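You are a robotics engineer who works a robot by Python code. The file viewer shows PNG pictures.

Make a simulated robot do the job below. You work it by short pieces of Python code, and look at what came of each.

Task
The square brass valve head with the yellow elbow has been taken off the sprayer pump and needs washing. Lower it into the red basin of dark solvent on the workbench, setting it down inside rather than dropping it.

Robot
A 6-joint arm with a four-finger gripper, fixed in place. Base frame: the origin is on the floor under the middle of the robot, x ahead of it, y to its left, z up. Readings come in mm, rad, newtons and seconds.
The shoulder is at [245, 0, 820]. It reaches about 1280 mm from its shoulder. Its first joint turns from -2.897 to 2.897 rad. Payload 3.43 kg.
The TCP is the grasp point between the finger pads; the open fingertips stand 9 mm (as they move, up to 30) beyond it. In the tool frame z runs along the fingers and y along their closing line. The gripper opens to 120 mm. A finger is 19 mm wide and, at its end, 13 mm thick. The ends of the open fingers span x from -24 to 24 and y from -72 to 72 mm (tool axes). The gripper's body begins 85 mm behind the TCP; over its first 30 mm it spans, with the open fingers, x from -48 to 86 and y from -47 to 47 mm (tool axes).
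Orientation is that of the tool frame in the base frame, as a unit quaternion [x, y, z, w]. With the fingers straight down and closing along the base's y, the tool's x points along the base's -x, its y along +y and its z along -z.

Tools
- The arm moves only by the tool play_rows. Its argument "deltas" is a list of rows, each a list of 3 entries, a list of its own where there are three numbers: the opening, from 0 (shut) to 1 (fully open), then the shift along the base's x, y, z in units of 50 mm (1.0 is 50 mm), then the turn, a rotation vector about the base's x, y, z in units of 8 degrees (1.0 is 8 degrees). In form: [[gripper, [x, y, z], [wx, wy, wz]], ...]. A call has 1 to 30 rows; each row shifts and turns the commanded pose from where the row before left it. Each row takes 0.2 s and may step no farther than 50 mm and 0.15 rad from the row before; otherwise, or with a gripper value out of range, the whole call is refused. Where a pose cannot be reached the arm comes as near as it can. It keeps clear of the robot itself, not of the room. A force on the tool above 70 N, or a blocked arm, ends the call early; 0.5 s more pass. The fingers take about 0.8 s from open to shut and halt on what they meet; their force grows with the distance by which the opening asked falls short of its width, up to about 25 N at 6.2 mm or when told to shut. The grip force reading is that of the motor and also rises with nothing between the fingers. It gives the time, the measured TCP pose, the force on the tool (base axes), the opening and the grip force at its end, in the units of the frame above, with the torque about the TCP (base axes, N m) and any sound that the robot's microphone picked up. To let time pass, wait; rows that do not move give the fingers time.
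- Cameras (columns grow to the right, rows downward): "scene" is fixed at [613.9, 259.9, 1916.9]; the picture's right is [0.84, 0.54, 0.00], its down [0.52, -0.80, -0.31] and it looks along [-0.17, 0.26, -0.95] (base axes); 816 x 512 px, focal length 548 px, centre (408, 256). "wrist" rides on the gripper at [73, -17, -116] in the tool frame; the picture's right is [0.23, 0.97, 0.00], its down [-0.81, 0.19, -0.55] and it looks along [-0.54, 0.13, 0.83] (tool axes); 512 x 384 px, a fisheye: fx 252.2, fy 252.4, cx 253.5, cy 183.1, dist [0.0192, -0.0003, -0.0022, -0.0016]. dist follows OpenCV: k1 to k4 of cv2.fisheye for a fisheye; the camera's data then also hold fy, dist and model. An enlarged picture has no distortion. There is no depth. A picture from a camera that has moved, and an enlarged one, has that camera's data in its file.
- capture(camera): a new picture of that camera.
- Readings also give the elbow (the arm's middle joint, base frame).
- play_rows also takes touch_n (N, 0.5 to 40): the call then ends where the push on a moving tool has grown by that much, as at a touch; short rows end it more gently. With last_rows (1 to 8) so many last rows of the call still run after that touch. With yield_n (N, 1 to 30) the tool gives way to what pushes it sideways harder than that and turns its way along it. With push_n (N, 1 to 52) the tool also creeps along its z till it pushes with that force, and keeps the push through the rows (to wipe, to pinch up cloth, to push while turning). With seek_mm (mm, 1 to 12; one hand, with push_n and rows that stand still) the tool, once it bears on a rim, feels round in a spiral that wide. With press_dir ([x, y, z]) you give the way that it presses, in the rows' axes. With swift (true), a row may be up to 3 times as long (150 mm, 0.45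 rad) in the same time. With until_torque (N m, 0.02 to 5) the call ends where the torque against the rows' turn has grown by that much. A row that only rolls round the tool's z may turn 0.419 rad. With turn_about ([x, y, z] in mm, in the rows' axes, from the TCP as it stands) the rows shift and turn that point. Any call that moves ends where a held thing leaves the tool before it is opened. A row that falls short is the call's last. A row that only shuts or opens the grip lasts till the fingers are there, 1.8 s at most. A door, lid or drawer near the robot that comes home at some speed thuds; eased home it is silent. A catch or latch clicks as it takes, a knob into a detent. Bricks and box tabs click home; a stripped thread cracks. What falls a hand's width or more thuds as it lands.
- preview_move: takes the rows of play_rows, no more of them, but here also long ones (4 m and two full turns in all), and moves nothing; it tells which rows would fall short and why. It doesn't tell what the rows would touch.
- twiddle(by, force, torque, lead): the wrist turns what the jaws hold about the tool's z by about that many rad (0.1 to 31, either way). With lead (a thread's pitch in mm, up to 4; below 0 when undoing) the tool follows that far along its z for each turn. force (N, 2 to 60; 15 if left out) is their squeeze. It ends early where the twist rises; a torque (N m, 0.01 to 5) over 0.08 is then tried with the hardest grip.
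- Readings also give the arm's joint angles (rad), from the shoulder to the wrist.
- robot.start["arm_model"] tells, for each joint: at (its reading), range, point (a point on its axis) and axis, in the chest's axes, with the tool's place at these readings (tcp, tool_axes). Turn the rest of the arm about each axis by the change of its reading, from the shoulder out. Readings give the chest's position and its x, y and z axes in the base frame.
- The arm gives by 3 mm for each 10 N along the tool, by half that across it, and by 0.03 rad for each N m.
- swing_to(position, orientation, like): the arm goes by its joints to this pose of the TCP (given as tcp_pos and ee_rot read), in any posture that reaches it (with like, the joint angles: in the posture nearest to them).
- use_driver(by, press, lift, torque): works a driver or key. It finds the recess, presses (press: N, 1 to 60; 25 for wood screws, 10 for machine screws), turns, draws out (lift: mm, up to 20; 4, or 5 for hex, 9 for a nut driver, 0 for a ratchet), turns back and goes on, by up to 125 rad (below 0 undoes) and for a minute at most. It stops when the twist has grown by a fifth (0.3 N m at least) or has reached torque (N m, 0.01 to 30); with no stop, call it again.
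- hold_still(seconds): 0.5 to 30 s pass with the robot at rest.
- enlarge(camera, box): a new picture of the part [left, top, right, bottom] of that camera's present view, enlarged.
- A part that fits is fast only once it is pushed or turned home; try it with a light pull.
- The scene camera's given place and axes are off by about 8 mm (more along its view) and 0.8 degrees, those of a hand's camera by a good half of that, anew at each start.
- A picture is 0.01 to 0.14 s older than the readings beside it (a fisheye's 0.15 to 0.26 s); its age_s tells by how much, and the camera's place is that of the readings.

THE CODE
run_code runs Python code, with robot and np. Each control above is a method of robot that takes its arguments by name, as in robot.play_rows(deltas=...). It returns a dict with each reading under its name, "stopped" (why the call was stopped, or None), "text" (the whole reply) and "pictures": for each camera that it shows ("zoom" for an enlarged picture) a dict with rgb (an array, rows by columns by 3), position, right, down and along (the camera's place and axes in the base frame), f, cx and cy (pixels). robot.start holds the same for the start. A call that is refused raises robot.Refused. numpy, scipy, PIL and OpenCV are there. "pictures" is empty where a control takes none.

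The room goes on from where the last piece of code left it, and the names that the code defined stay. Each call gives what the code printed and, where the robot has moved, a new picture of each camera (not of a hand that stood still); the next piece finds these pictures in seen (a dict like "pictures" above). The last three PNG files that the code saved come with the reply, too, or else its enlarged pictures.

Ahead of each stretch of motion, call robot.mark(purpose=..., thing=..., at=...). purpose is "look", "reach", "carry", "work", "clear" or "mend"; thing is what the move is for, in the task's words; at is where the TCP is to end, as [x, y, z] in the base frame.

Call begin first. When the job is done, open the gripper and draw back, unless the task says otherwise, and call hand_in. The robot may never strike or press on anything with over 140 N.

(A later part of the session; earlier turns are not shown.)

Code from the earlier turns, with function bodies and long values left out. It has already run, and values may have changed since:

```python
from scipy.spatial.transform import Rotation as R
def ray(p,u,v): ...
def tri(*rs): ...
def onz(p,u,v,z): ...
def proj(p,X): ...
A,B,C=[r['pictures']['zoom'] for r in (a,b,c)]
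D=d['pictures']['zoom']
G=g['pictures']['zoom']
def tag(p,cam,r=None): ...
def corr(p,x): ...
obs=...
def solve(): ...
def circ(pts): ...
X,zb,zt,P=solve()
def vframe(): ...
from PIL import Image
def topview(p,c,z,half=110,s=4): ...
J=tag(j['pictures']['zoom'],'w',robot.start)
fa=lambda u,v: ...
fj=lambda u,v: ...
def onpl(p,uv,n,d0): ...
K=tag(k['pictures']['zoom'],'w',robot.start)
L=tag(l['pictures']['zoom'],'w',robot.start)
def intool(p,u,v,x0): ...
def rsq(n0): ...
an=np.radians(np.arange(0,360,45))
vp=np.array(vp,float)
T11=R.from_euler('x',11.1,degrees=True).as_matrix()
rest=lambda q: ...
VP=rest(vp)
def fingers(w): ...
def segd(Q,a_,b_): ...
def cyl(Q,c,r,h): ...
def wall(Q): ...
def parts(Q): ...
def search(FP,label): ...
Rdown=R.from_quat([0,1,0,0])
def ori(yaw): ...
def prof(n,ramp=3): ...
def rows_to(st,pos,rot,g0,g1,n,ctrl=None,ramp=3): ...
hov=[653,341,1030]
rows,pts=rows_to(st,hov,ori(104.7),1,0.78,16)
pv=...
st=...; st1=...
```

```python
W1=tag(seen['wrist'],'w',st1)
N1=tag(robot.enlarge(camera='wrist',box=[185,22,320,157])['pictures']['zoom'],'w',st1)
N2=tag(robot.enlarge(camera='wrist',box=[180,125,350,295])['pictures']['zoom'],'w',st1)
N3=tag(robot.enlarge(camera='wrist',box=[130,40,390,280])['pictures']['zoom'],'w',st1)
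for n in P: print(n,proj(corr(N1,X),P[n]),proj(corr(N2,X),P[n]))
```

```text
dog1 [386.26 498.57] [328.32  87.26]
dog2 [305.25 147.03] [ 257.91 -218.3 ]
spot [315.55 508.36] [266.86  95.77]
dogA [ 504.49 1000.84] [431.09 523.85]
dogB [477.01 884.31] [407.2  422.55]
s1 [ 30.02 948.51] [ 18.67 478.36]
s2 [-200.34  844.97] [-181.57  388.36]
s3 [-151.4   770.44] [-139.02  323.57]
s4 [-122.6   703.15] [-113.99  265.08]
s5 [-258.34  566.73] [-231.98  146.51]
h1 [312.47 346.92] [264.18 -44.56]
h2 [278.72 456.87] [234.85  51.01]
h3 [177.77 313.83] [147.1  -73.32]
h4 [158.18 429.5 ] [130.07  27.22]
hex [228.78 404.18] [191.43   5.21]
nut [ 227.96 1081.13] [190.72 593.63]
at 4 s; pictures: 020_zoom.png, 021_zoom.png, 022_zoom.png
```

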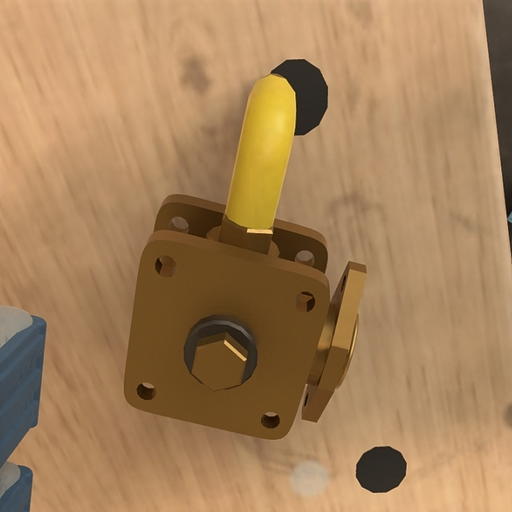

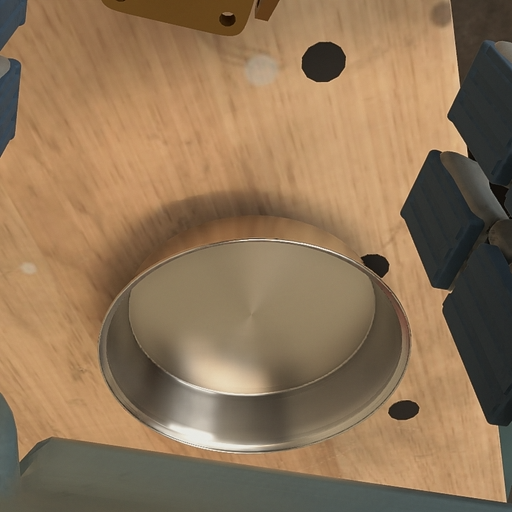

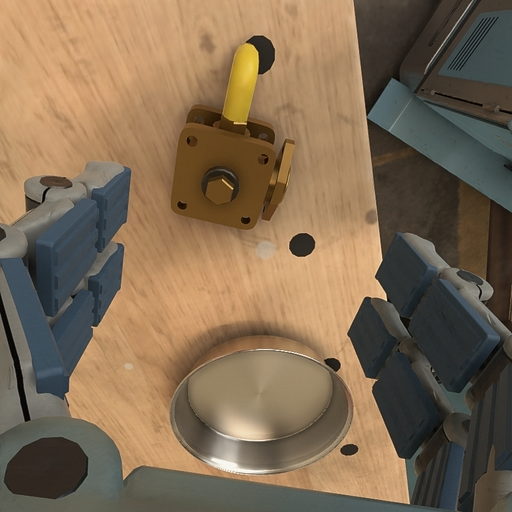

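```python
for n,o in {'dog1':(N1,381,469),'dog2':(N1,297,97),'spot':(N1,309.5,478.5),'dogB':(N2,403.5,410),'h1':(N1,305,301),'h2':(N1,270.5,420),'h3':(N1,164.5,266),'h4':(N1,146.5,391)}.items(): obs[n][1].append(o)
obs['hex']=('t',[(A,*fa(430,365)),(J,*fj(586,621)),(N1,246.5,361)])
obs['knot']=('b',[(A,98,66),(N2,441,13),(C,292,23)])
X,zb,zt,P=solve();vc,VR=vframe()
for n,p,u,v,x0 in [('L tip',K,421,109,24),('L tip2',K,421,190,-5),('R tip',L,107,71,24),('R tip2',L,62,146,-5),('L',N3,131,168,24),('L2',N3,123,244,-5),('R',N3,396,234,24),('R2',N3,364,297,-5),('Lj1',K,391,409,29),('Rj1',L,248,393,29)]:
    print(n,intool(p,u,v,x0))
```

```text
cost 15.071457446283159 scene [-3.41 -5.41  8.62] [-0.79  0.04 -0.21] wrist [-8.55  0.86  1.22] [ 0.23  0.27 -0.1 ] zb,zt [880.91 931.86] [3.49 3.42]
dog1 [589.3  368.5  881.01] [0.89 1.02 3.49] [[-0.2, -0.9], [0.4, -0.1], [0.0, -0.3]]
dog2 [673.26 283.17 880.86] [1.31 1.54 3.51] [[-1.2, 1.4], [-0.5, -0.0], [-0.2, 0.3]]
spot [610.44 384.28 880.95] [0.85 0.96 3.5 ] [[0.5, -1.8], [-0.4, -0.4], [-0.2, -0.1]]
dogA [336.57 622.47 880.91] [1.23 0.98 3.5 ] [[-0.2, 0.4], [0.2, 0.1]]
dogB [420.88 538.5  881.01] [0.85 0.66 3.48] [[0.5, -0.3], [0.7, 0.4], [0.6, -0.7]]
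s1 [612.09 707.65 880.93] [1.03 0.87 3.51] [[0.2, -0.0], [-0.1, -0.2]]
s2 [746.26 676.16 880.93] [1.23 1.18 3.51] [[0.2, -0.1], [-0.1, -0.2]]
s3 [735.72 609.28 880.89] [1.11 1.06 3.51] [[0.1, -0.3], [-0.3, 0.0]]
s4 [733.51 560.09 880.91] [1.08 1.04 3.51] [[0.1, -0.0], [-0.0, -0.0]]
s5 [797.45 513.45 880.92] [1.34 1.28 3.51] [[-0.0, 0.1], [0.1, -0.0]]
h1 [650.31 322.62 924.76] [1.12 1.31 3.43] [[-1.0, 1.0], [-0.5, -0.4], [-0.3, 0.2]]
h2 [640.99 358.92 917.62] [0.97 1.11 3.43] [[0.0, -0.3], [-0.1, -0.0], [-0.0, -0.0]]
h3 [687.43 332.38 924.51] [1.18 1.32 3.46] [[0.4, 0.6], [-0.0, -0.0], [0.0, 0.1]]
h4 [677.82 368.39 917.58] [1.04 1.13 3.45] [[0.2, -0.5], [-0.1, -0.0], [-0.0, -0.0]]
hex [657.63 342.44 931.86] [1.06 1.22 3.41] [[-0.7, -1.0], [-0.3, -0.1], [-0.1, -0.0]]
nut [459.86 754.14 900.73] [1.3  1.17 3.82] [[-0.2, 0.7], [0.1, 0.0]]
knot [558.7  328.35 880.68] [1.03 1.2  3.49] [[0.0, 1.8], [0.8, 0.2], [0.7, 1.2]]
[664.14 345.58 921.12] [  9.47 -36.16   7.03] [-36.97  -9.62   0.14] 38.030529589007806 38.20093354911908
flange az -165.37118868682836 tilt 10.65797976768618 0.22439015136224538
L tip [ 24.   -59.74  13.41]
L tip2 [ -5.   -59.99  15.36]
R tip [24.   64.37 12.03]
R tip2 [-5.   63.81 12.25]
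L [ 24.   -41.11   8.48]
L2 [ -5.   -42.89  14.76]
R [24.   44.61  4.77]
R2 [-5.   48.13 13.05]
Lj1 [ 29.   -27.71 -89.87]
Rj1 [ 29.    30.5  -89.58]
at 4 s; pictures: none, as the robot has not moved
```

```python
print(N3['R'].T@(N3['position']-N3['tcp']),K['R'].T@(K['position']-K['tcp']))
K1=tag(robot.enlarge(camera='wrist',box=[80,85,200,205])['pictures']['zoom'],'w',st1)
L1=tag(robot.enlarge(camera='wrist',box=[312,125,442,255])['pictures']['zoom'],'w',st1)
for n,p in(('k1',K1),('l1',L1)): Image.fromarray(p['rgb']).resize((1024,1024),Image.LANCZOS).save(n+'.png')
Image.fromarray(np.hstack([K['rgb'][80:330,230:480],L['rgb'][50:300,20:270]])).resize((1500,750),Image.LANCZOS).save('kl0.png')
```

```text
[  70.8   -16.95 -117.83] [  75.13  -18.17 -114.99]
at 4 s; pictures: k1.png, l1.png, kl0.png
```

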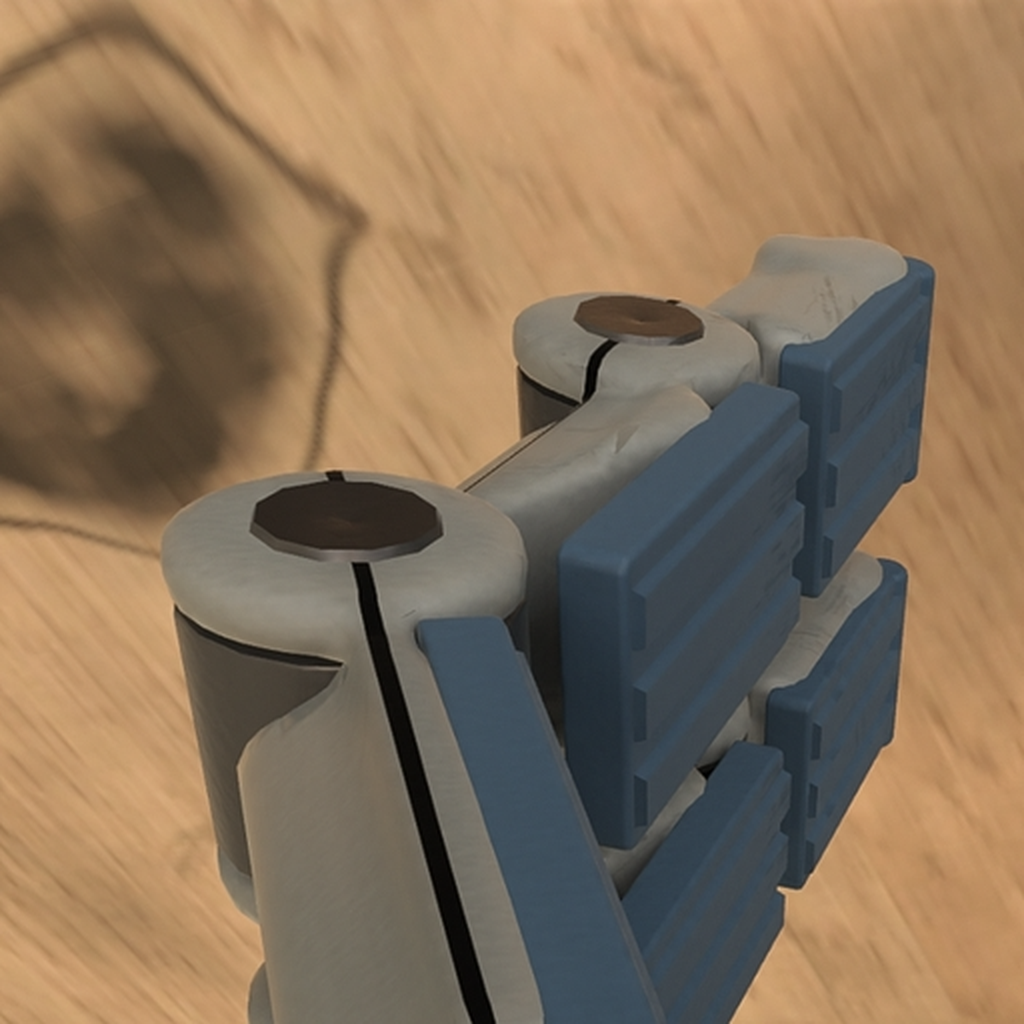

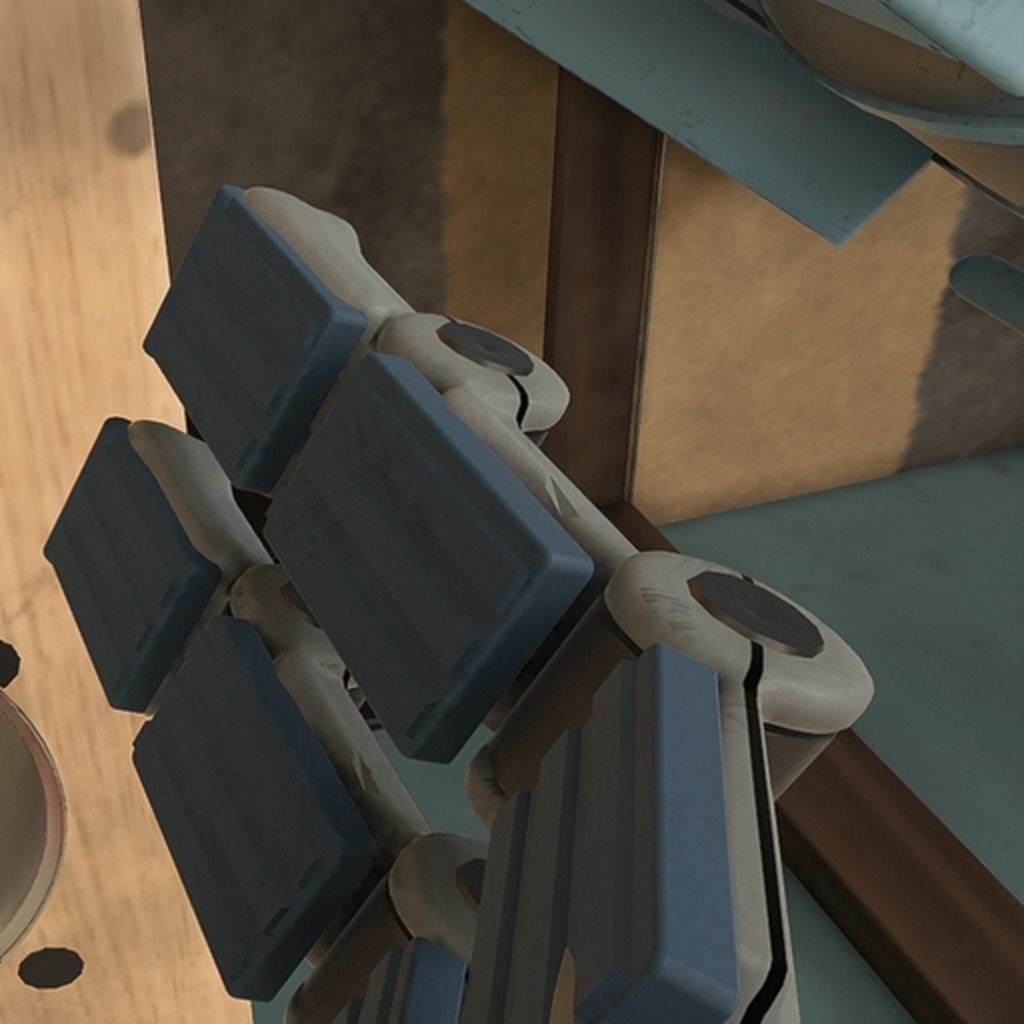

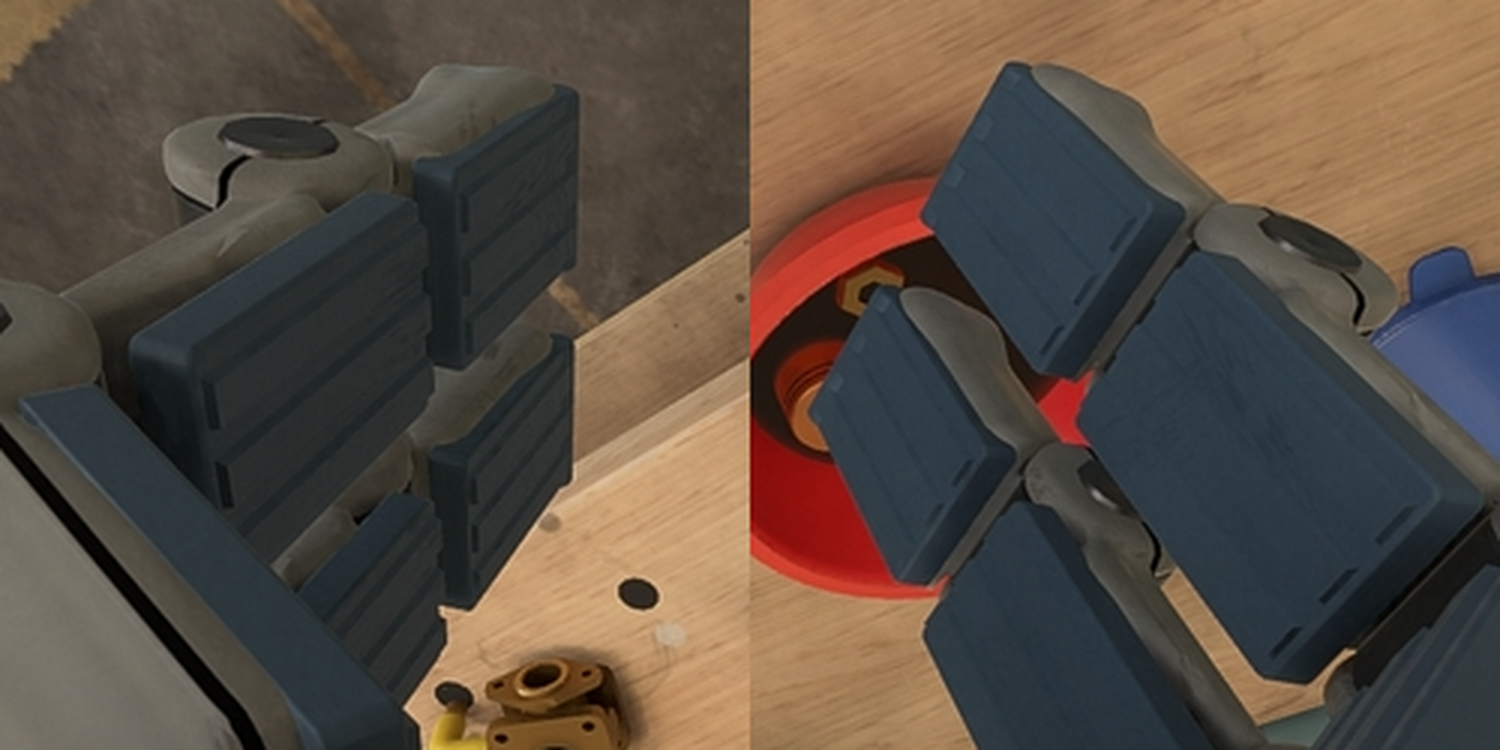

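```python
CAMT=np.array([73,-17,-116.])
def tcp_cam(p): return p['position']-p['R']@CAMT
def intool(p,u,v,x0):
    o,d=ray(corr(p,X),u,v);o=p['R'].T@(o-tcp_cam(p));d=p['R'].T@d
    return o+d*(x0-o[0])/d[0]
for n,p,u,v,x0 in [('L',K,230+579/3,80+92/3,23),('L',K,230+577/3,80+268/3,6),('L',K,230+574/3,80+340/3,-6),('L',K,230+573/3,80+482/3,-23),
  ('R',L,20+253/3,50+65/3,23),('R',L,20+170/3,50+217/3,6),('R',L,20+127/3,50+289/3,-6),('R',L,20+59/3,50+415/3,-23),
  ('L1',K1,935/2,268/2,23),('L1',K1,918/2,478/2,6),('L1',K1,907/2,568/2,-6),('L1',K1,893/2,741/2,-23),
  ('R1',L1,220/2,188/2,23),('R1',L1,144/2,346/2,6),('R1',L1,107/2,421/2,-6),('R1',L1,44/2,552/2,-23),
  ('j3',K1,639/2,318/2,24.5),('j3o',K1,514/2,335/2,22),('j2',K1,346/2,516/2,24.5),('j2o',K1,162/2,550/2,22)]:
    print(n,intool(p,u,v,x0))
for p in (K,N1): print(p['R'].T@np.c_[p['right'],p['down'],p['along']]*100, tcp_cam(p),p['tcp'])
print('valve in tool',N1['R'].T@(vc-tcp_cam(N1)))
```

```text
L [ 23.   -56.5    7.96]
L [  6.   -55.05   3.88]
L [ -6.   -57.28  10.07]
L [-23.   -55.95   6.53]
R [23.   61.99  6.56]
R [ 6.   61.01  4.52]
R [-6.   63.75  9.08]
R [-23.    62.67   6.75]
L1 [ 23.   -42.95  19.76]
L1 [  6.   -42.07  15.76]
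L1 [ -6.   -43.61  22.02]
L1 [-23.   -42.82  18.37]
R1 [23.   50.19 18.02]
R1 [ 6.   48.95 15.55]
R1 [-6.   51.4  20.67]
R1 [-23.    50.2   18.28]
j3 [ 24.5  -55.64 -10.16]
j3o [ 22.   -63.08 -11.51]
j2 [ 24.5  -56.64 -43.94]
j2o [ 22.   -63.92 -46.21]
[[ 23.09 -80.99 -53.92]
 [ 97.29  19.35  12.62]
 [  0.21 -55.37  83.27]] [ 282.07  498.73 1207.89] [ 284.2  499.9 1208.9]
[[ 22.93 -81.02 -53.94]
 [ 97.34  18.93  12.92]
 [ -0.26 -55.48  83.21]] [ 653.1   341.21 1030.84] [ 653.7  339.1 1029. ]
valve in tool [ -0.93 -11.88 109.71]
at 4 s; pictures: none, as the robot has not moved
```

```python
Rg=ori(104.7)
tgt=np.array(st['tcp_pos'])+Rg.as_matrix()@np.array([5,-9.5,102.5])
rows,pts=rows_to(st,tgt,Rg,0.78,0.68,7,ctrl=[[tgt[0],tgt[1],tgt[2]+65]],ramp=2)
robot.mark(purpose='reach',thing='square brass valve head with the yellow elbow',at=tgt.tolist())
st=robot.play_rows(deltas=rows);st2=st;print(tgt,st['text'])
N4=tag(robot.enlarge(camera='wrist',box=[150,40,370,260])['pictures']['zoom'],'w',st2)
Image.fromarray(N4['rgb']).resize((1024,1024),Image.LANCZOS).save('n4.png')
print('valve in tool',N4['R'].T@(vc-tcp_cam(N4)))
for n in('h1','h2','h3','h4'):print(n,2*proj(corr(N4,X),P[n]))
```

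```text
[664.16 336.67 926.5 ] time_s: 5.7
tcp_pos: [662.3, 338.3, 927.5]
ee_rot: [0.792, -0.61, 0.0, 0.001]
contact_force: [-0.5, -0.4, 0.4]
torque: [0.02, 0.01, -0.04]
grip_width: 80.9
grasp_force: 0.1
joint angles: [-0.679, 0.044, 0.0, 1.911, 0.0, 1.571, -1.15]
elbow: [260.9, 14.5, 1319.0]
joints allow a turn about the tool's z of: [4.014, -1.745]
chest position: [243.8, -0.3, 819.5]
chest axes: [[1.0, 0.0002, 0.0002], [-0.0002, 1.0, -0.0002], [-0.0002, 0.0002, 1.0]]
valve in tool [-7.32 -3.35  7.2 ]
h1 [622.98 567.77]
h2 [543.61 751.89]
h3 [340.04 504.44]
h4 [308.61 704.89]
at 6 s; pictures: scene, wrist, n4.png
```

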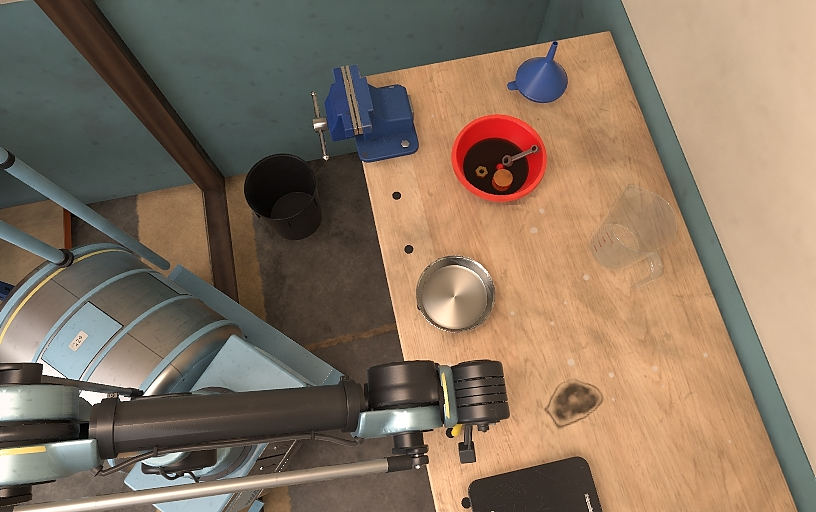

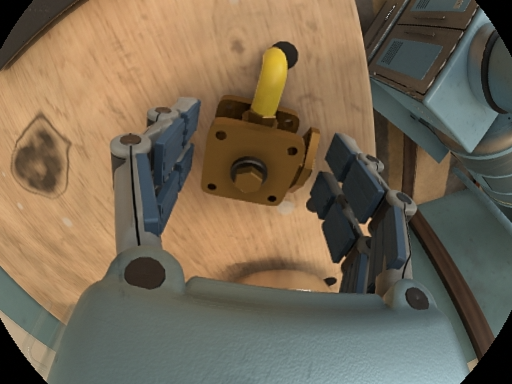

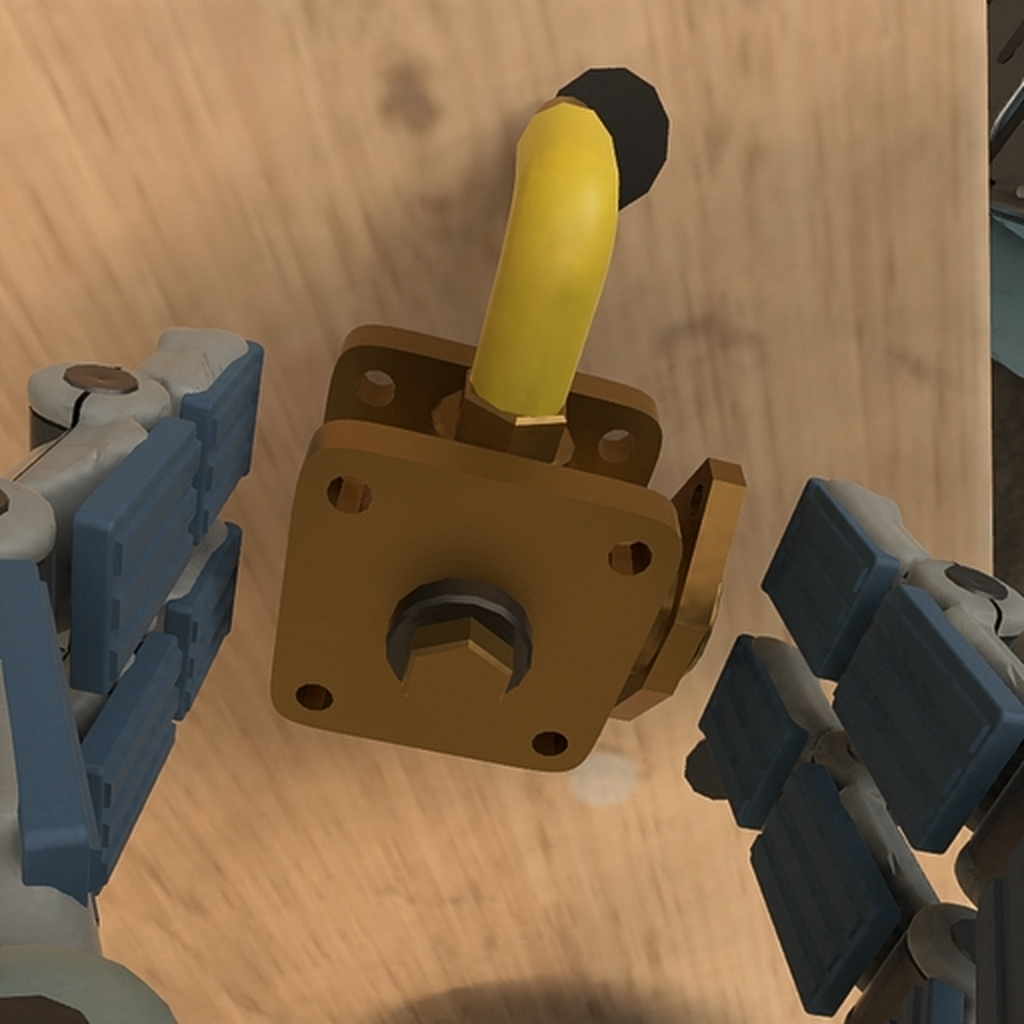

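```python
for n,o in {'dog2':(N4,609/2,139/2),'h1':(N4,630/2,557/2),'h2':(N4,550/2,743/2),'h3':(N4,349/2,494.5/2),'h4':(N4,314.5/2,696.5/2)}.items():
    if n!='dog2': obs[n][1].append(o)
robot.mark(purpose='reach',thing='square brass valve head with the yellow elbow',at=st['tcp_pos'])
st=robot.play_rows(deltas=[[0,[0,0,0],[0,0,0]]]);st3=st;print(st['text'])
N5=tag(robot.enlarge(camera='wrist',box=[150,40,370,260])['pictures']['zoom'],'w',st3)
Image.fromarray(N5['rgb']).resize((1024,1024),Image.LANCZOS).save('n5.png')
```

```text
time_s: 6.7
tcp_pos: [662.4, 338.0, 927.5]
ee_rot: [0.792, -0.611, 0.0, 0.001]
contact_force: [-0.5, -0.5, 0.9]
mean force: [0.38, -0.02, 0.63]
torque: [0.04, 0.04, -0.04]
grip_width: 62.7
grasp_force: 24.4
joint angles: [-0.677, 0.044, 0.0, 1.911, -0.002, 1.571, -1.15]
elbow: [260.9, 14.5, 1319.0]
joints allow a turn about the tool's z of: [4.014, -1.745]
chest position: [243.8, -0.4, 819.5]
chest axes: [[1.0, 0.0002, 0.0002], [-0.0002, 1.0, -0.0002], [-0.0002, 0.0002, 1.0]]
at 7 s; pictures: scene, wrist, n5.png
```

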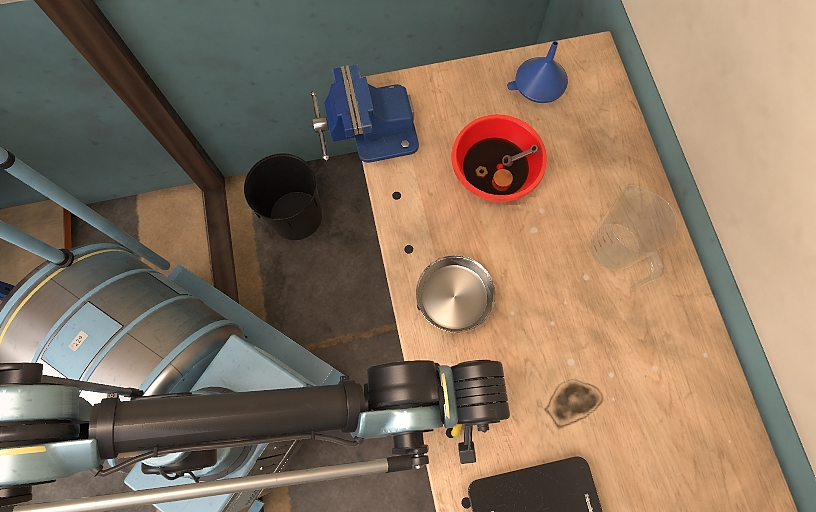

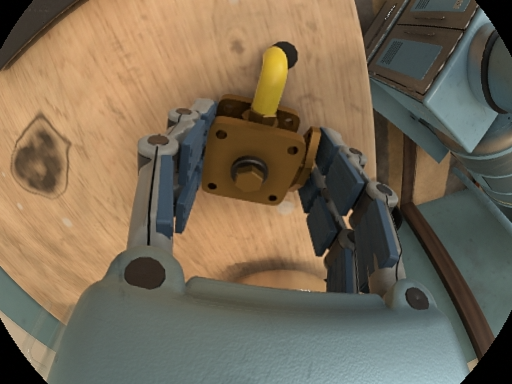

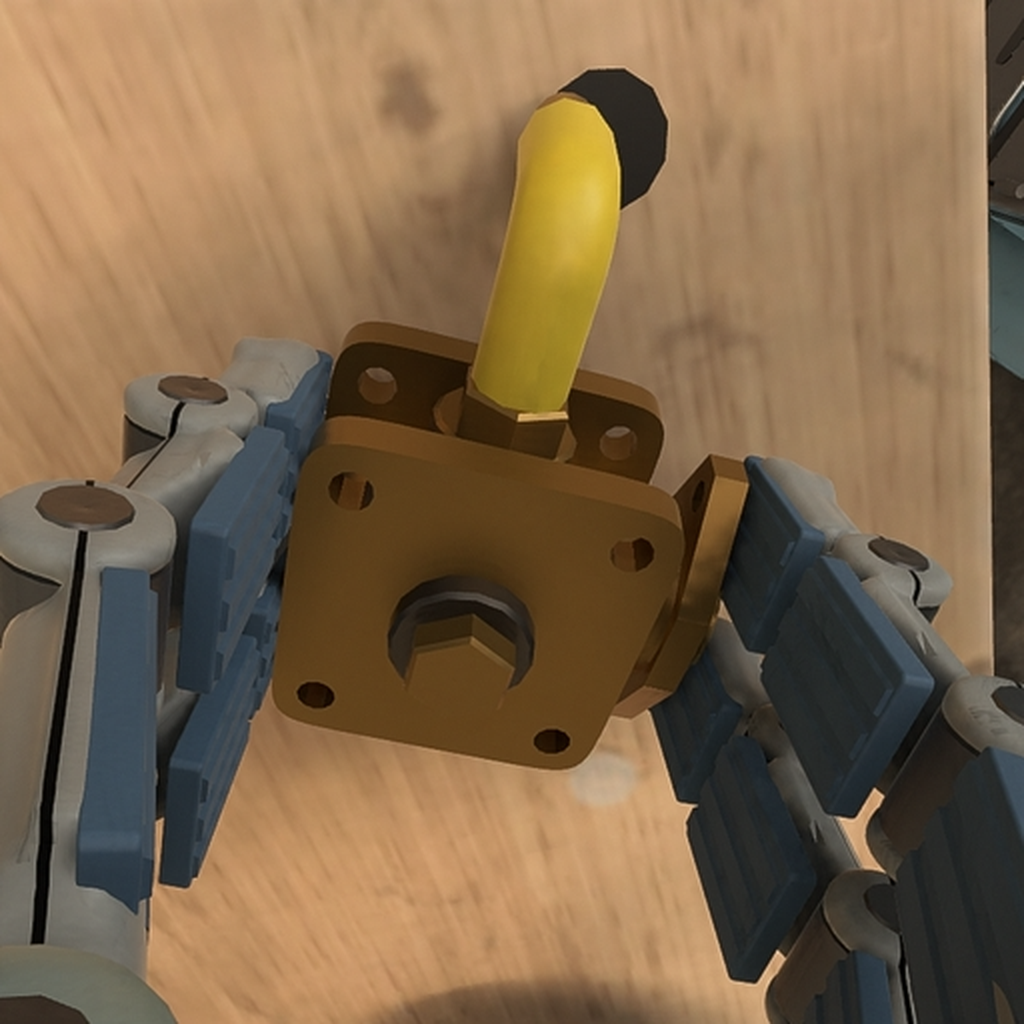

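```python
X,zb,zt,P=solve();vc,VR=vframe()
Bc,Gc,Dc=corr(B,X),corr(G,X),corr(D,X)
print('rim',circ([onz(Bc,u,v,zb+63) for u,v in [(398,79),(215,245),(597,270),(410,424),(270,126),(540,135)]]))
robot.mark(purpose='carry',thing='square brass valve head with the yellow elbow',at=[447,795,931])
rows,pts=rows_to(st,np.array(st['tcp_pos'])+[0,0,50],None,0,0,4,ramp=1)
st=robot.play_rows(deltas=rows);st4=st;print(st['text'])
N6=tag(robot.enlarge(camera='wrist',box=[150,40,370,260])['pictures']['zoom'],'w',st4)
Image.fromarray(N6['rgb']).resize((1024,1024),Image.LANCZOS).save('n6.png')
```

```text
cost 35.82905668923299 scene [-4.03 -4.54  9.33] [-0.84  0.13 -0.56] wrist [-9.57  1.28  0.37] [-0.02  0.57  0.18] zb,zt [879.15 929.8 ] [3.   3.03]
dog1 [587.47 368.98 879.28] [0.83 0.67 3.01] [[-0.7, -1.3], [0.3, -0.2], [-0.1, -0.3]]
dog2 [671.59 282.61 878.73] [1.21 1.02 3.02] [[-1.1, 2.8], [-2.3, 1.1], [-0.2, 1.0]]
spot [608.85 384.71 879.17] [0.8  0.68 3.01] [[0.3, -2.1], [-0.4, -0.3], [-0.2, -0.1]]
dogA [336.43 625.06 879.19] [0.71 0.89 3.02] [[0.3, 0.8], [0.3, -0.2]]
dogB [419.83 540.16 879.53] [0.5  0.57 3.  ] [[0.3, -0.2], [1.0, -0.4], [0.0, -1.4]]
s1 [612.82 708.7  879.2 ] [0.97 0.82 3.02] [[0.5, 0.0], [-0.1, -0.5]]
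s2 [746.76 676.24 879.16] [1.18 1.16 3.02] [[0.2, -0.1], [-0.1, -0.2]]
s3 [735.76 609.29 879.12] [1.06 1.06 3.02] [[-0.0, -0.4], [-0.3, 0.1]]
s4 [733.2  560.03 879.13] [1.02 1.04 3.02] [[-0.1, -0.1], [-0.1, 0.1]]
s5 [796.84 512.97 879.09] [1.21 1.26 3.02] [[-0.3, -0.1], [-0.0, 0.4]]
h1 [648.54 322.57 922.44] [1.04 0.93 3.  ] [[-1.5, 1.2], [-0.6, -0.7], [0.7, -0.4], [-1.1, 0.7]]
h2 [639.38 359.15 915.59] [0.9  0.82 2.98] [[-0.3, -0.6], [0.2, -0.0], [0.8, -0.6], [-0.9, 0.5]]
h3 [686.16 332.35 921.81] [1.07 1.   3.01] [[1.1, 0.8], [0.5, 0.1], [1.2, -0.4], [-0.9, 0.3]]
h4 [676.69 368.63 915.29] [0.94 0.9  2.99] [[1.1, -0.7], [0.7, 0.5], [0.6, -0.5], [-0.3, 0.2]]
hex [656.22 342.74 929.8 ] [1.   0.9  3.01] [[-0.0, -1.5], [0.8, 0.8], [0.2, -0.3]]
nut [460.47 755.72 900.68] [1.08 1.08 3.36] [[0.0, -0.1], [-0.0, -0.0]]
knot [556.41 328.8  879.02] [0.96 0.73 3.01] [[-1.1, 1.5], [0.2, 0.3], [0.1, 0.5]]
[662.69 345.67 918.78] [  9.31 -36.44   6.69] [-37.46  -9.63   0.46] 38.19905355242032 38.68076567988518
flange az -165.7793203945979 tilt 10.081226417656309 0.6503087696603
rim (array([479.48, 784.35]), np.float64(85.38097303761822), np.float64(0.2529678853251057))
time_s: 8.0
tcp_pos: [663.9, 337.6, 977.0]
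ee_rot: [0.792, -0.61, 0.0, 0.001]
contact_force: [0.0, 0.5, -2.0]
torque: [0.0, 0.0, 0.0]
grip_width: 62.7
grasp_force: 24.6
joint angles: [-0.679, 0.017, 0.0, 1.796, -0.002, 1.571, -1.15]
elbow: [250.1, 7.2, 1315.6]
joints allow a turn about the tool's z of: [4.014, -1.745]
chest position: [243.8, -0.3, 819.5]
chest axes: [[1.0, 0.0002, 0.0002], [-0.0002, 1.0, -0.0003], [-0.0002, 0.0003, 1.0]]
at 8 s; pictures: scene, wrist, n6.png
```

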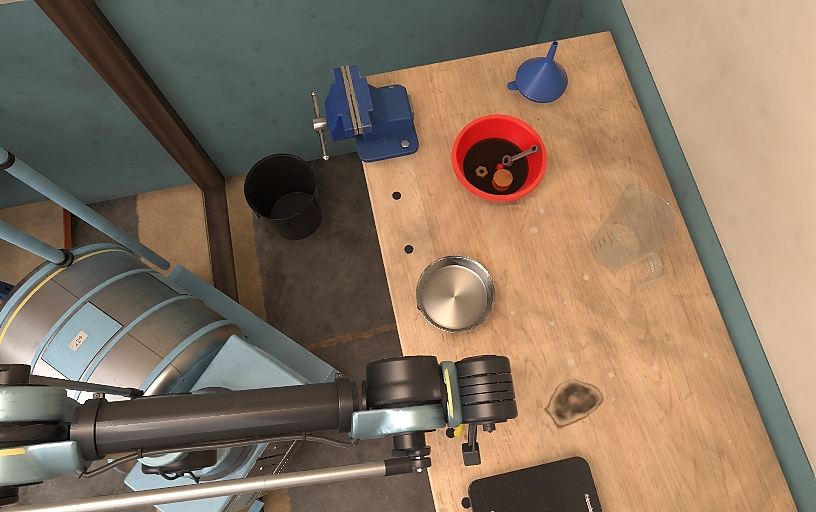

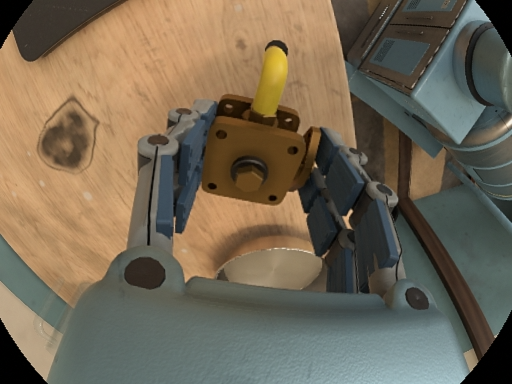

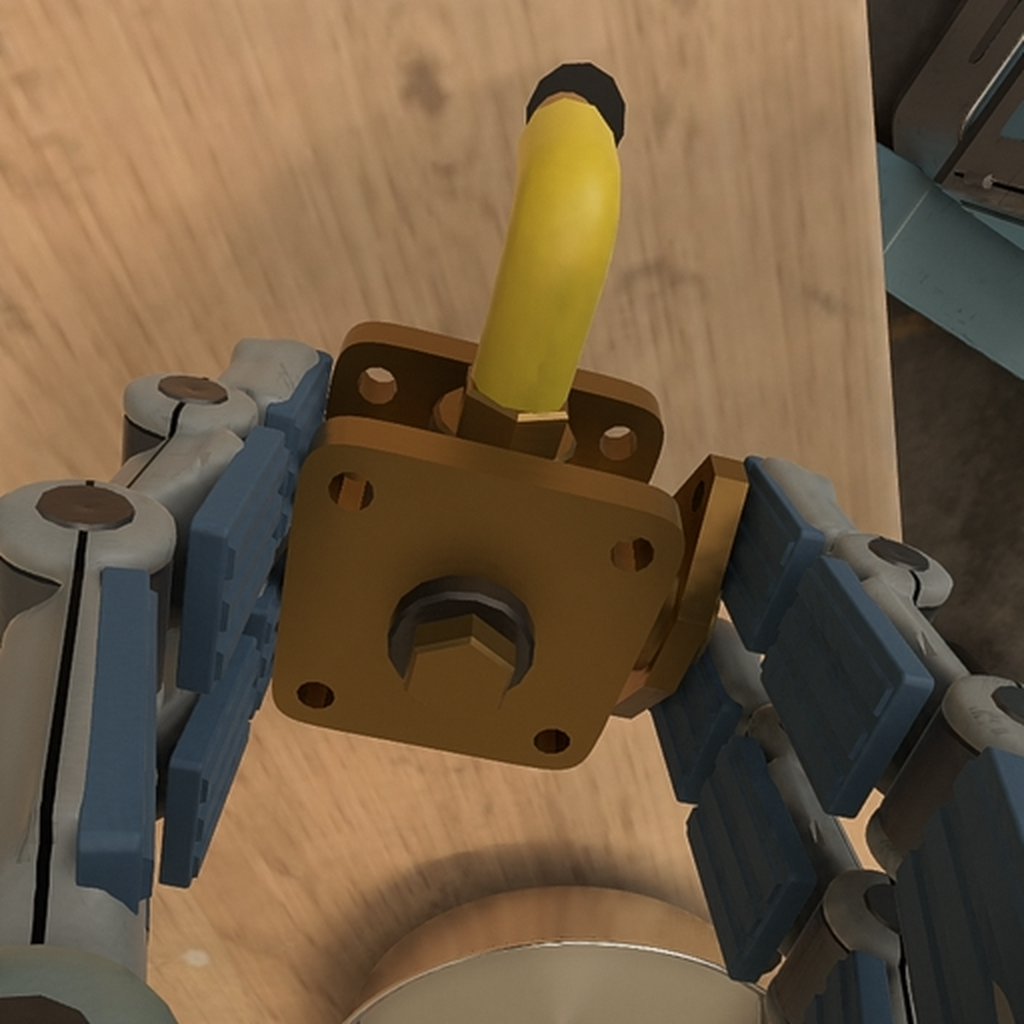

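```python
tgt=[452,798,1032]
rows,pts=rows_to(st,tgt,ori(167),0,0,17,ctrl=[[655,356,1070],[490,715,1070]])
pv=robot.preview_move(deltas=rows)['text'];print(pv,max(np.linalg.norm(r[1])*50 for r in rows))
if 'every row is in reach' in pv:
    robot.mark(purpose='carry',thing='square brass valve head with the yellow elbow',at=[452,798,931])
    st=robot.play_rows(deltas=rows);st5=st;print(st['text'])
    N7=tag(robot.enlarge(camera='wrist',box=[150,0,390,200])['pictures']['zoom'],'w',st5)
    print(N7['rgb'].shape)
    Image.fromarray(N7['rgb']).resize((1024,1024),Image.LANCZOS).save('n7.png')
    S7=tag(robot.enlarge(camera='scene',box=[420,50,570,215])['pictures']['zoom'],'s')
    Image.fromarray(S7['rgb']).save('s7.png')
```

```text
every row is in reach 38.00751788091053
time_s: 12.0
tcp_pos: [451.9, 798.7, 1032.1]
ee_rot: [0.994, -0.113, 0.0, -0.001]
contact_force: [-0.2, 0.8, -2.0]
torque: [0.05, 0.03, 0.02]
grip_width: 62.7
grasp_force: 25.0
joint angles: [-1.316, 0.607, 0.0, 1.466, 0.002, 1.569, -1.599]
elbow: [317.5, 273.6, 1231.6]
joints allow a turn about the tool's z of: [4.538, -1.396]
chest position: [243.8, -0.2, 819.5]
chest axes: [[1.0, 0.0001, 0.0002], [-0.0001, 1.0, -0.0004], [-0.0002, 0.0004, 1.0]]
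(512, 512, 3)
at 12 s; pictures: scene, wrist, n7.png, s7.png
```

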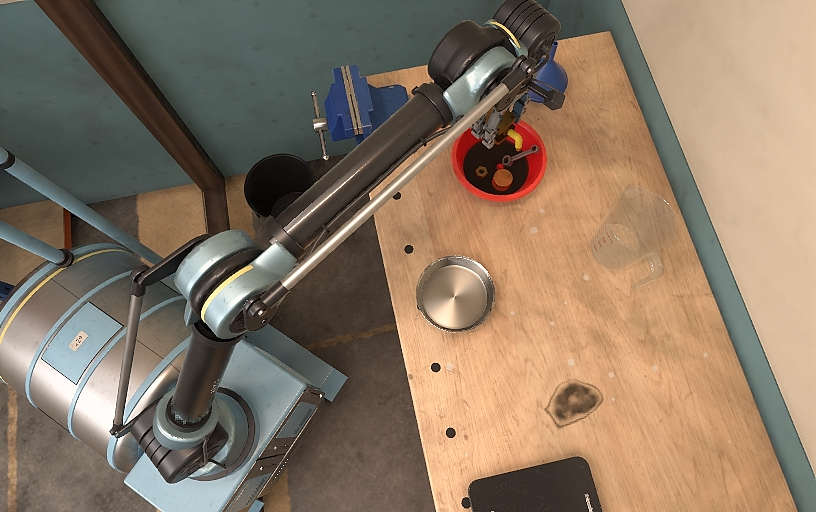

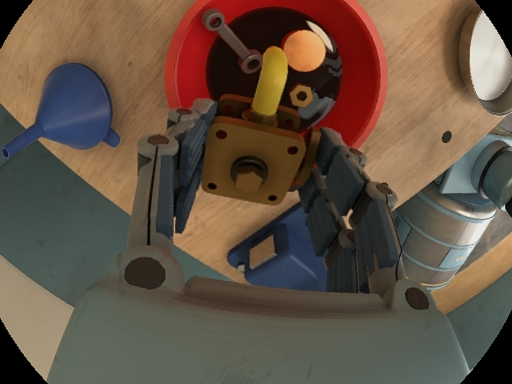

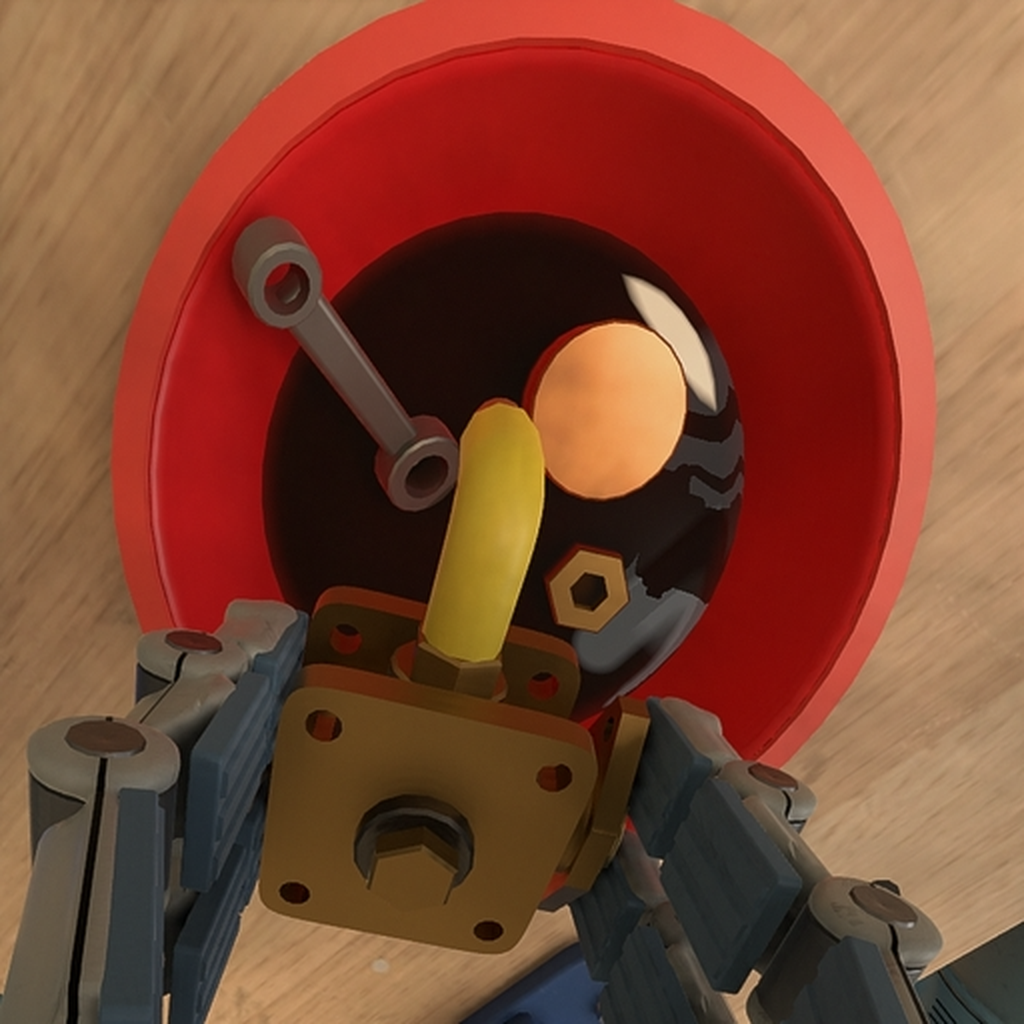

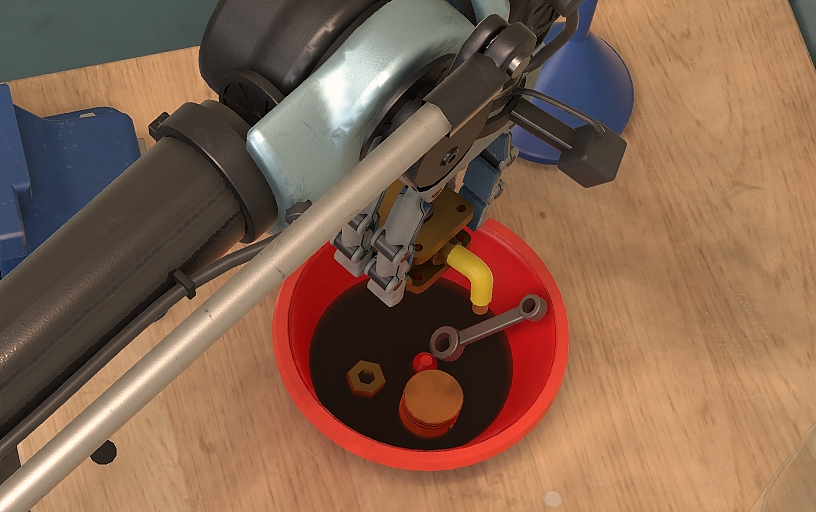

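```python
W7=tag(seen['wrist'],'w',st5)
for n in('h1','h2','h3','h4'): obs[n][1].pop()
obs['nut'][1].append((N7,588.5/2,592/2))
obs['piston']=(None,[(G,432.5,349),(N7,609/2,410/2)])
obs['big']=(None,[(G,455,222),(N7,425/2,476/2)])
obs['small']=(None,[(G,657,135),(N7,285.5/2,285.5/2)])
obs['dogA'][1].append((W7,446.5,137))
obs['sp7']=('b',[(B,109,72),(N7,379.5/2,965/2)])
X,zb,zt,P=solve();vc,VR=vframe()
Bc,Gc,N7c,S7c=[corr(p,X) for p in(B,G,N7,S7)]
for dz in (58,62,66,70,74):
    print('rim',dz,circ([onz(Bc,u,v,zb+dz) for u,v in [(398,79),(215,245),(597,270),(410,424),(270,126),(540,135)]]), circ([onz(N7c,u/2,v/2,zb+dz) for u,v in [(540,39),(300,140),(175,320),(146,480),(700,72),(850,225),(902,430),(860,620),(790,730)]]))
for dz in (10,14,18,22):
    print('liq',dz,circ([onz(Gc,u,v,zb+dz) for u,v in [(365,55),(138,265),(619,290),(200,125),(540,128),(560,425)]]),circ([onz(N7c,u/2,v/2,zb+dz) for u,v in [(510,212),(400,242),(262,490),(280,595),(650,258),(745,460),(710,600)]]))
print('elbow tip',tri(ray(S7c,480,311),ray(N7c,498/2,425/2)))
print('h3 held',tri(ray(S7c,461,209),ray(N7c,324/2,725/2)))
print(tcp_cam(N7),N7['tcp'])
```

```text
cost 5076.393884604506 scene [ -4.09 -28.36 -21.18] [ 1.21 -0.36  1.26] wrist [-19.84  -3.31  -3.09] [ 0.06  0.13 -1.07] zb,zt [898.94 948.56] [2.86 2.9 ]
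dog1 [592.86 375.08 898.85] [0.54 0.42 2.87] [[-1.1, -0.7], [0.2, 0.7], [0.2, -0.1]]
dog2 [674.26 295.1  899.25] [0.68 0.52 2.88] [[-5.1, 0.2], [2.1, -0.3], [-0.1, -0.6]]
spot [612.81 390.52 898.85] [0.53 0.45 2.87] [[-0.6, -0.6], [-1.1, -0.4], [-0.4, 0.4]]
dogA [355.3  607.18 899.26] [0.44 0.47 2.87] [[6.4, 13.9], [-19.4, 12.9], [-44.8, 39.8]]
dogB [427.35 536.34 898.38] [0.4  0.41 2.87] [[1.8, -0.6], [-0.9, 1.1], [1.3, 1.2]]
s1 [607.82 705.11 899.15] [0.79 0.77 2.88] [[1.1, 1.5], [0.8, -1.4]]
s2 [738.35 677.42 899.18] [0.99 0.91 2.88] [[0.6, 1.8], [1.3, -1.5]]
s3 [729.33 611.94 899.11] [0.95 0.83 2.88] [[0.5, 1.1], [0.7, -1.1]]
s4 [728.08 564.01 899.12] [0.93 0.79 2.88] [[0.5, 1.1], [0.8, -1.1]]
s5 [790.64 520.1  899.14] [1.04 0.86 2.88] [[0.2, 1.4], [1.2, -1.1]]
h1 [652.07 331.92 941.79] [0.65 0.53 2.89] [[-0.2, -1.6], [0.1, 0.2], [0.0, -0.2]]
h2 [642.59 366.41 934.45] [0.59 0.52 2.88] [[0.6, -1.1], [-0.5, -0.3], [-0.1, 0.0]]
h3 [687.   341.73 942.08] [0.65 0.59 2.9 ] [[-0.5, -1.3], [-0.4, -0.3], [-0.2, 0.0]]
h4 [677.38 375.93 934.8 ] [0.59 0.58 2.89] [[-0.8, -0.5], [-1.2, -1.2], [-0.6, 0.4]]
hex [658.73 350.81 948.56] [0.63 0.55 2.88] [[0.4, -3.1], [-0.7, -0.3], [-0.1, -0.1]]
nut [456.55 752.84 915.24] [0.42 0.56 2.96] [[6.6, -12.2], [12.0, -8.3], [11.8, -10.9]]
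knot [564.19 336.12 898.43] [0.59 0.41 2.87] [[-1.2, 0.3], [1.8, -0.1], [1.7, 3.1]]
piston [495.85 760.09 917.43] [0.52 0.71 3.2 ] [[-14.9, -8.1], [-0.1, -1.7]]
big [478.5  805.65 903.16] [0.6  0.77 3.5 ] [[-15.8, -10.2], [-0.0, -2.1]]
small [517.31 835.44 942.74] [0.53 0.99 3.64] [[-11.5, -3.1], [-0.3, -0.9]]
sp7 [299.88 817.08 898.57] [0.7  0.6  2.88] [[5.6, -13.1], [3.5, -0.7]]
[664.76 354.   938.28] [  9.55 -34.35   7.31] [-34.86  -9.66  -0.32] 36.39135912159719 36.17785759181995
flange az -164.35562851940395 tilt 11.58660767415391 -0.47648333543801086
rim 58 (array([474.6 , 775.91]), np.float64(83.74944838794218), np.float64(0.6729733791973745)) (array([467.74, 783.96]), np.float64(83.25536008440814), np.float64(0.26795036162285707))
rim 62 (array([475.18, 773.59]), np.float64(83.39260210541708), np.float64(0.6701059209247673)) (array([468.55, 784.4 ]), np.float64(81.53310878330836), np.float64(0.2624074409211861))
rim 66 (array([475.75, 771.27]), np.float64(83.03575582288535), np.float64(0.6672384626521884)) (array([469.36, 784.84]), np.float64(79.81085748220967), np.float64(0.25686452021950457))
rim 70 (array([476.33, 768.95]), np.float64(82.67890954036591), np.float64(0.6643710043795865)) (array([470.16, 785.28]), np.float64(78.08860618110617), np.float64(0.25132159951782984))
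rim 74 (array([476.91, 766.63]), np.float64(82.32206325783983), np.float64(0.6615035461069838)) (array([470.97, 785.72]), np.float64(76.36635488000594), np.float64(0.24577867881613571))
liq 10 (array([474.7 , 777.28]), np.float64(66.31886467179427), np.float64(0.7489471200334114)) (array([467.73, 784.42]), np.float64(66.10354465764826), np.float64(0.19385586377333303))
liq 14 (array([475.24, 775.07]), np.float64(66.05003348726714), np.float64(0.745911176302743)) (array([468.38, 784.76]), np.float64(65.00804510782665), np.float64(0.19064319170563898))
liq 18 (array([475.79, 772.86]), np.float64(65.78120230274612), np.float64(0.7428752325720837)) (array([469.03, 785.1 ]), np.float64(63.91254555798785), np.float64(0.18743051963796165))
liq 22 (array([476.34, 770.65]), np.float64(65.51237111821528), np.float64(0.7398392888414052)) (array([469.67, 785.45]), np.float64(62.8170460081597), np.float64(0.1842178475702969))
elbow tip (array([498.12, 792.39, 979.71]), [2.8, 2.8])
h3 held (array([ 458.8 ,  819.44, 1026.02]), [4.0, 4.0])
[ 450.37  797.55 1031.18] [ 451.9  798.7 1032.1]
at 12 s; pictures: none, as the robot has not moved
```

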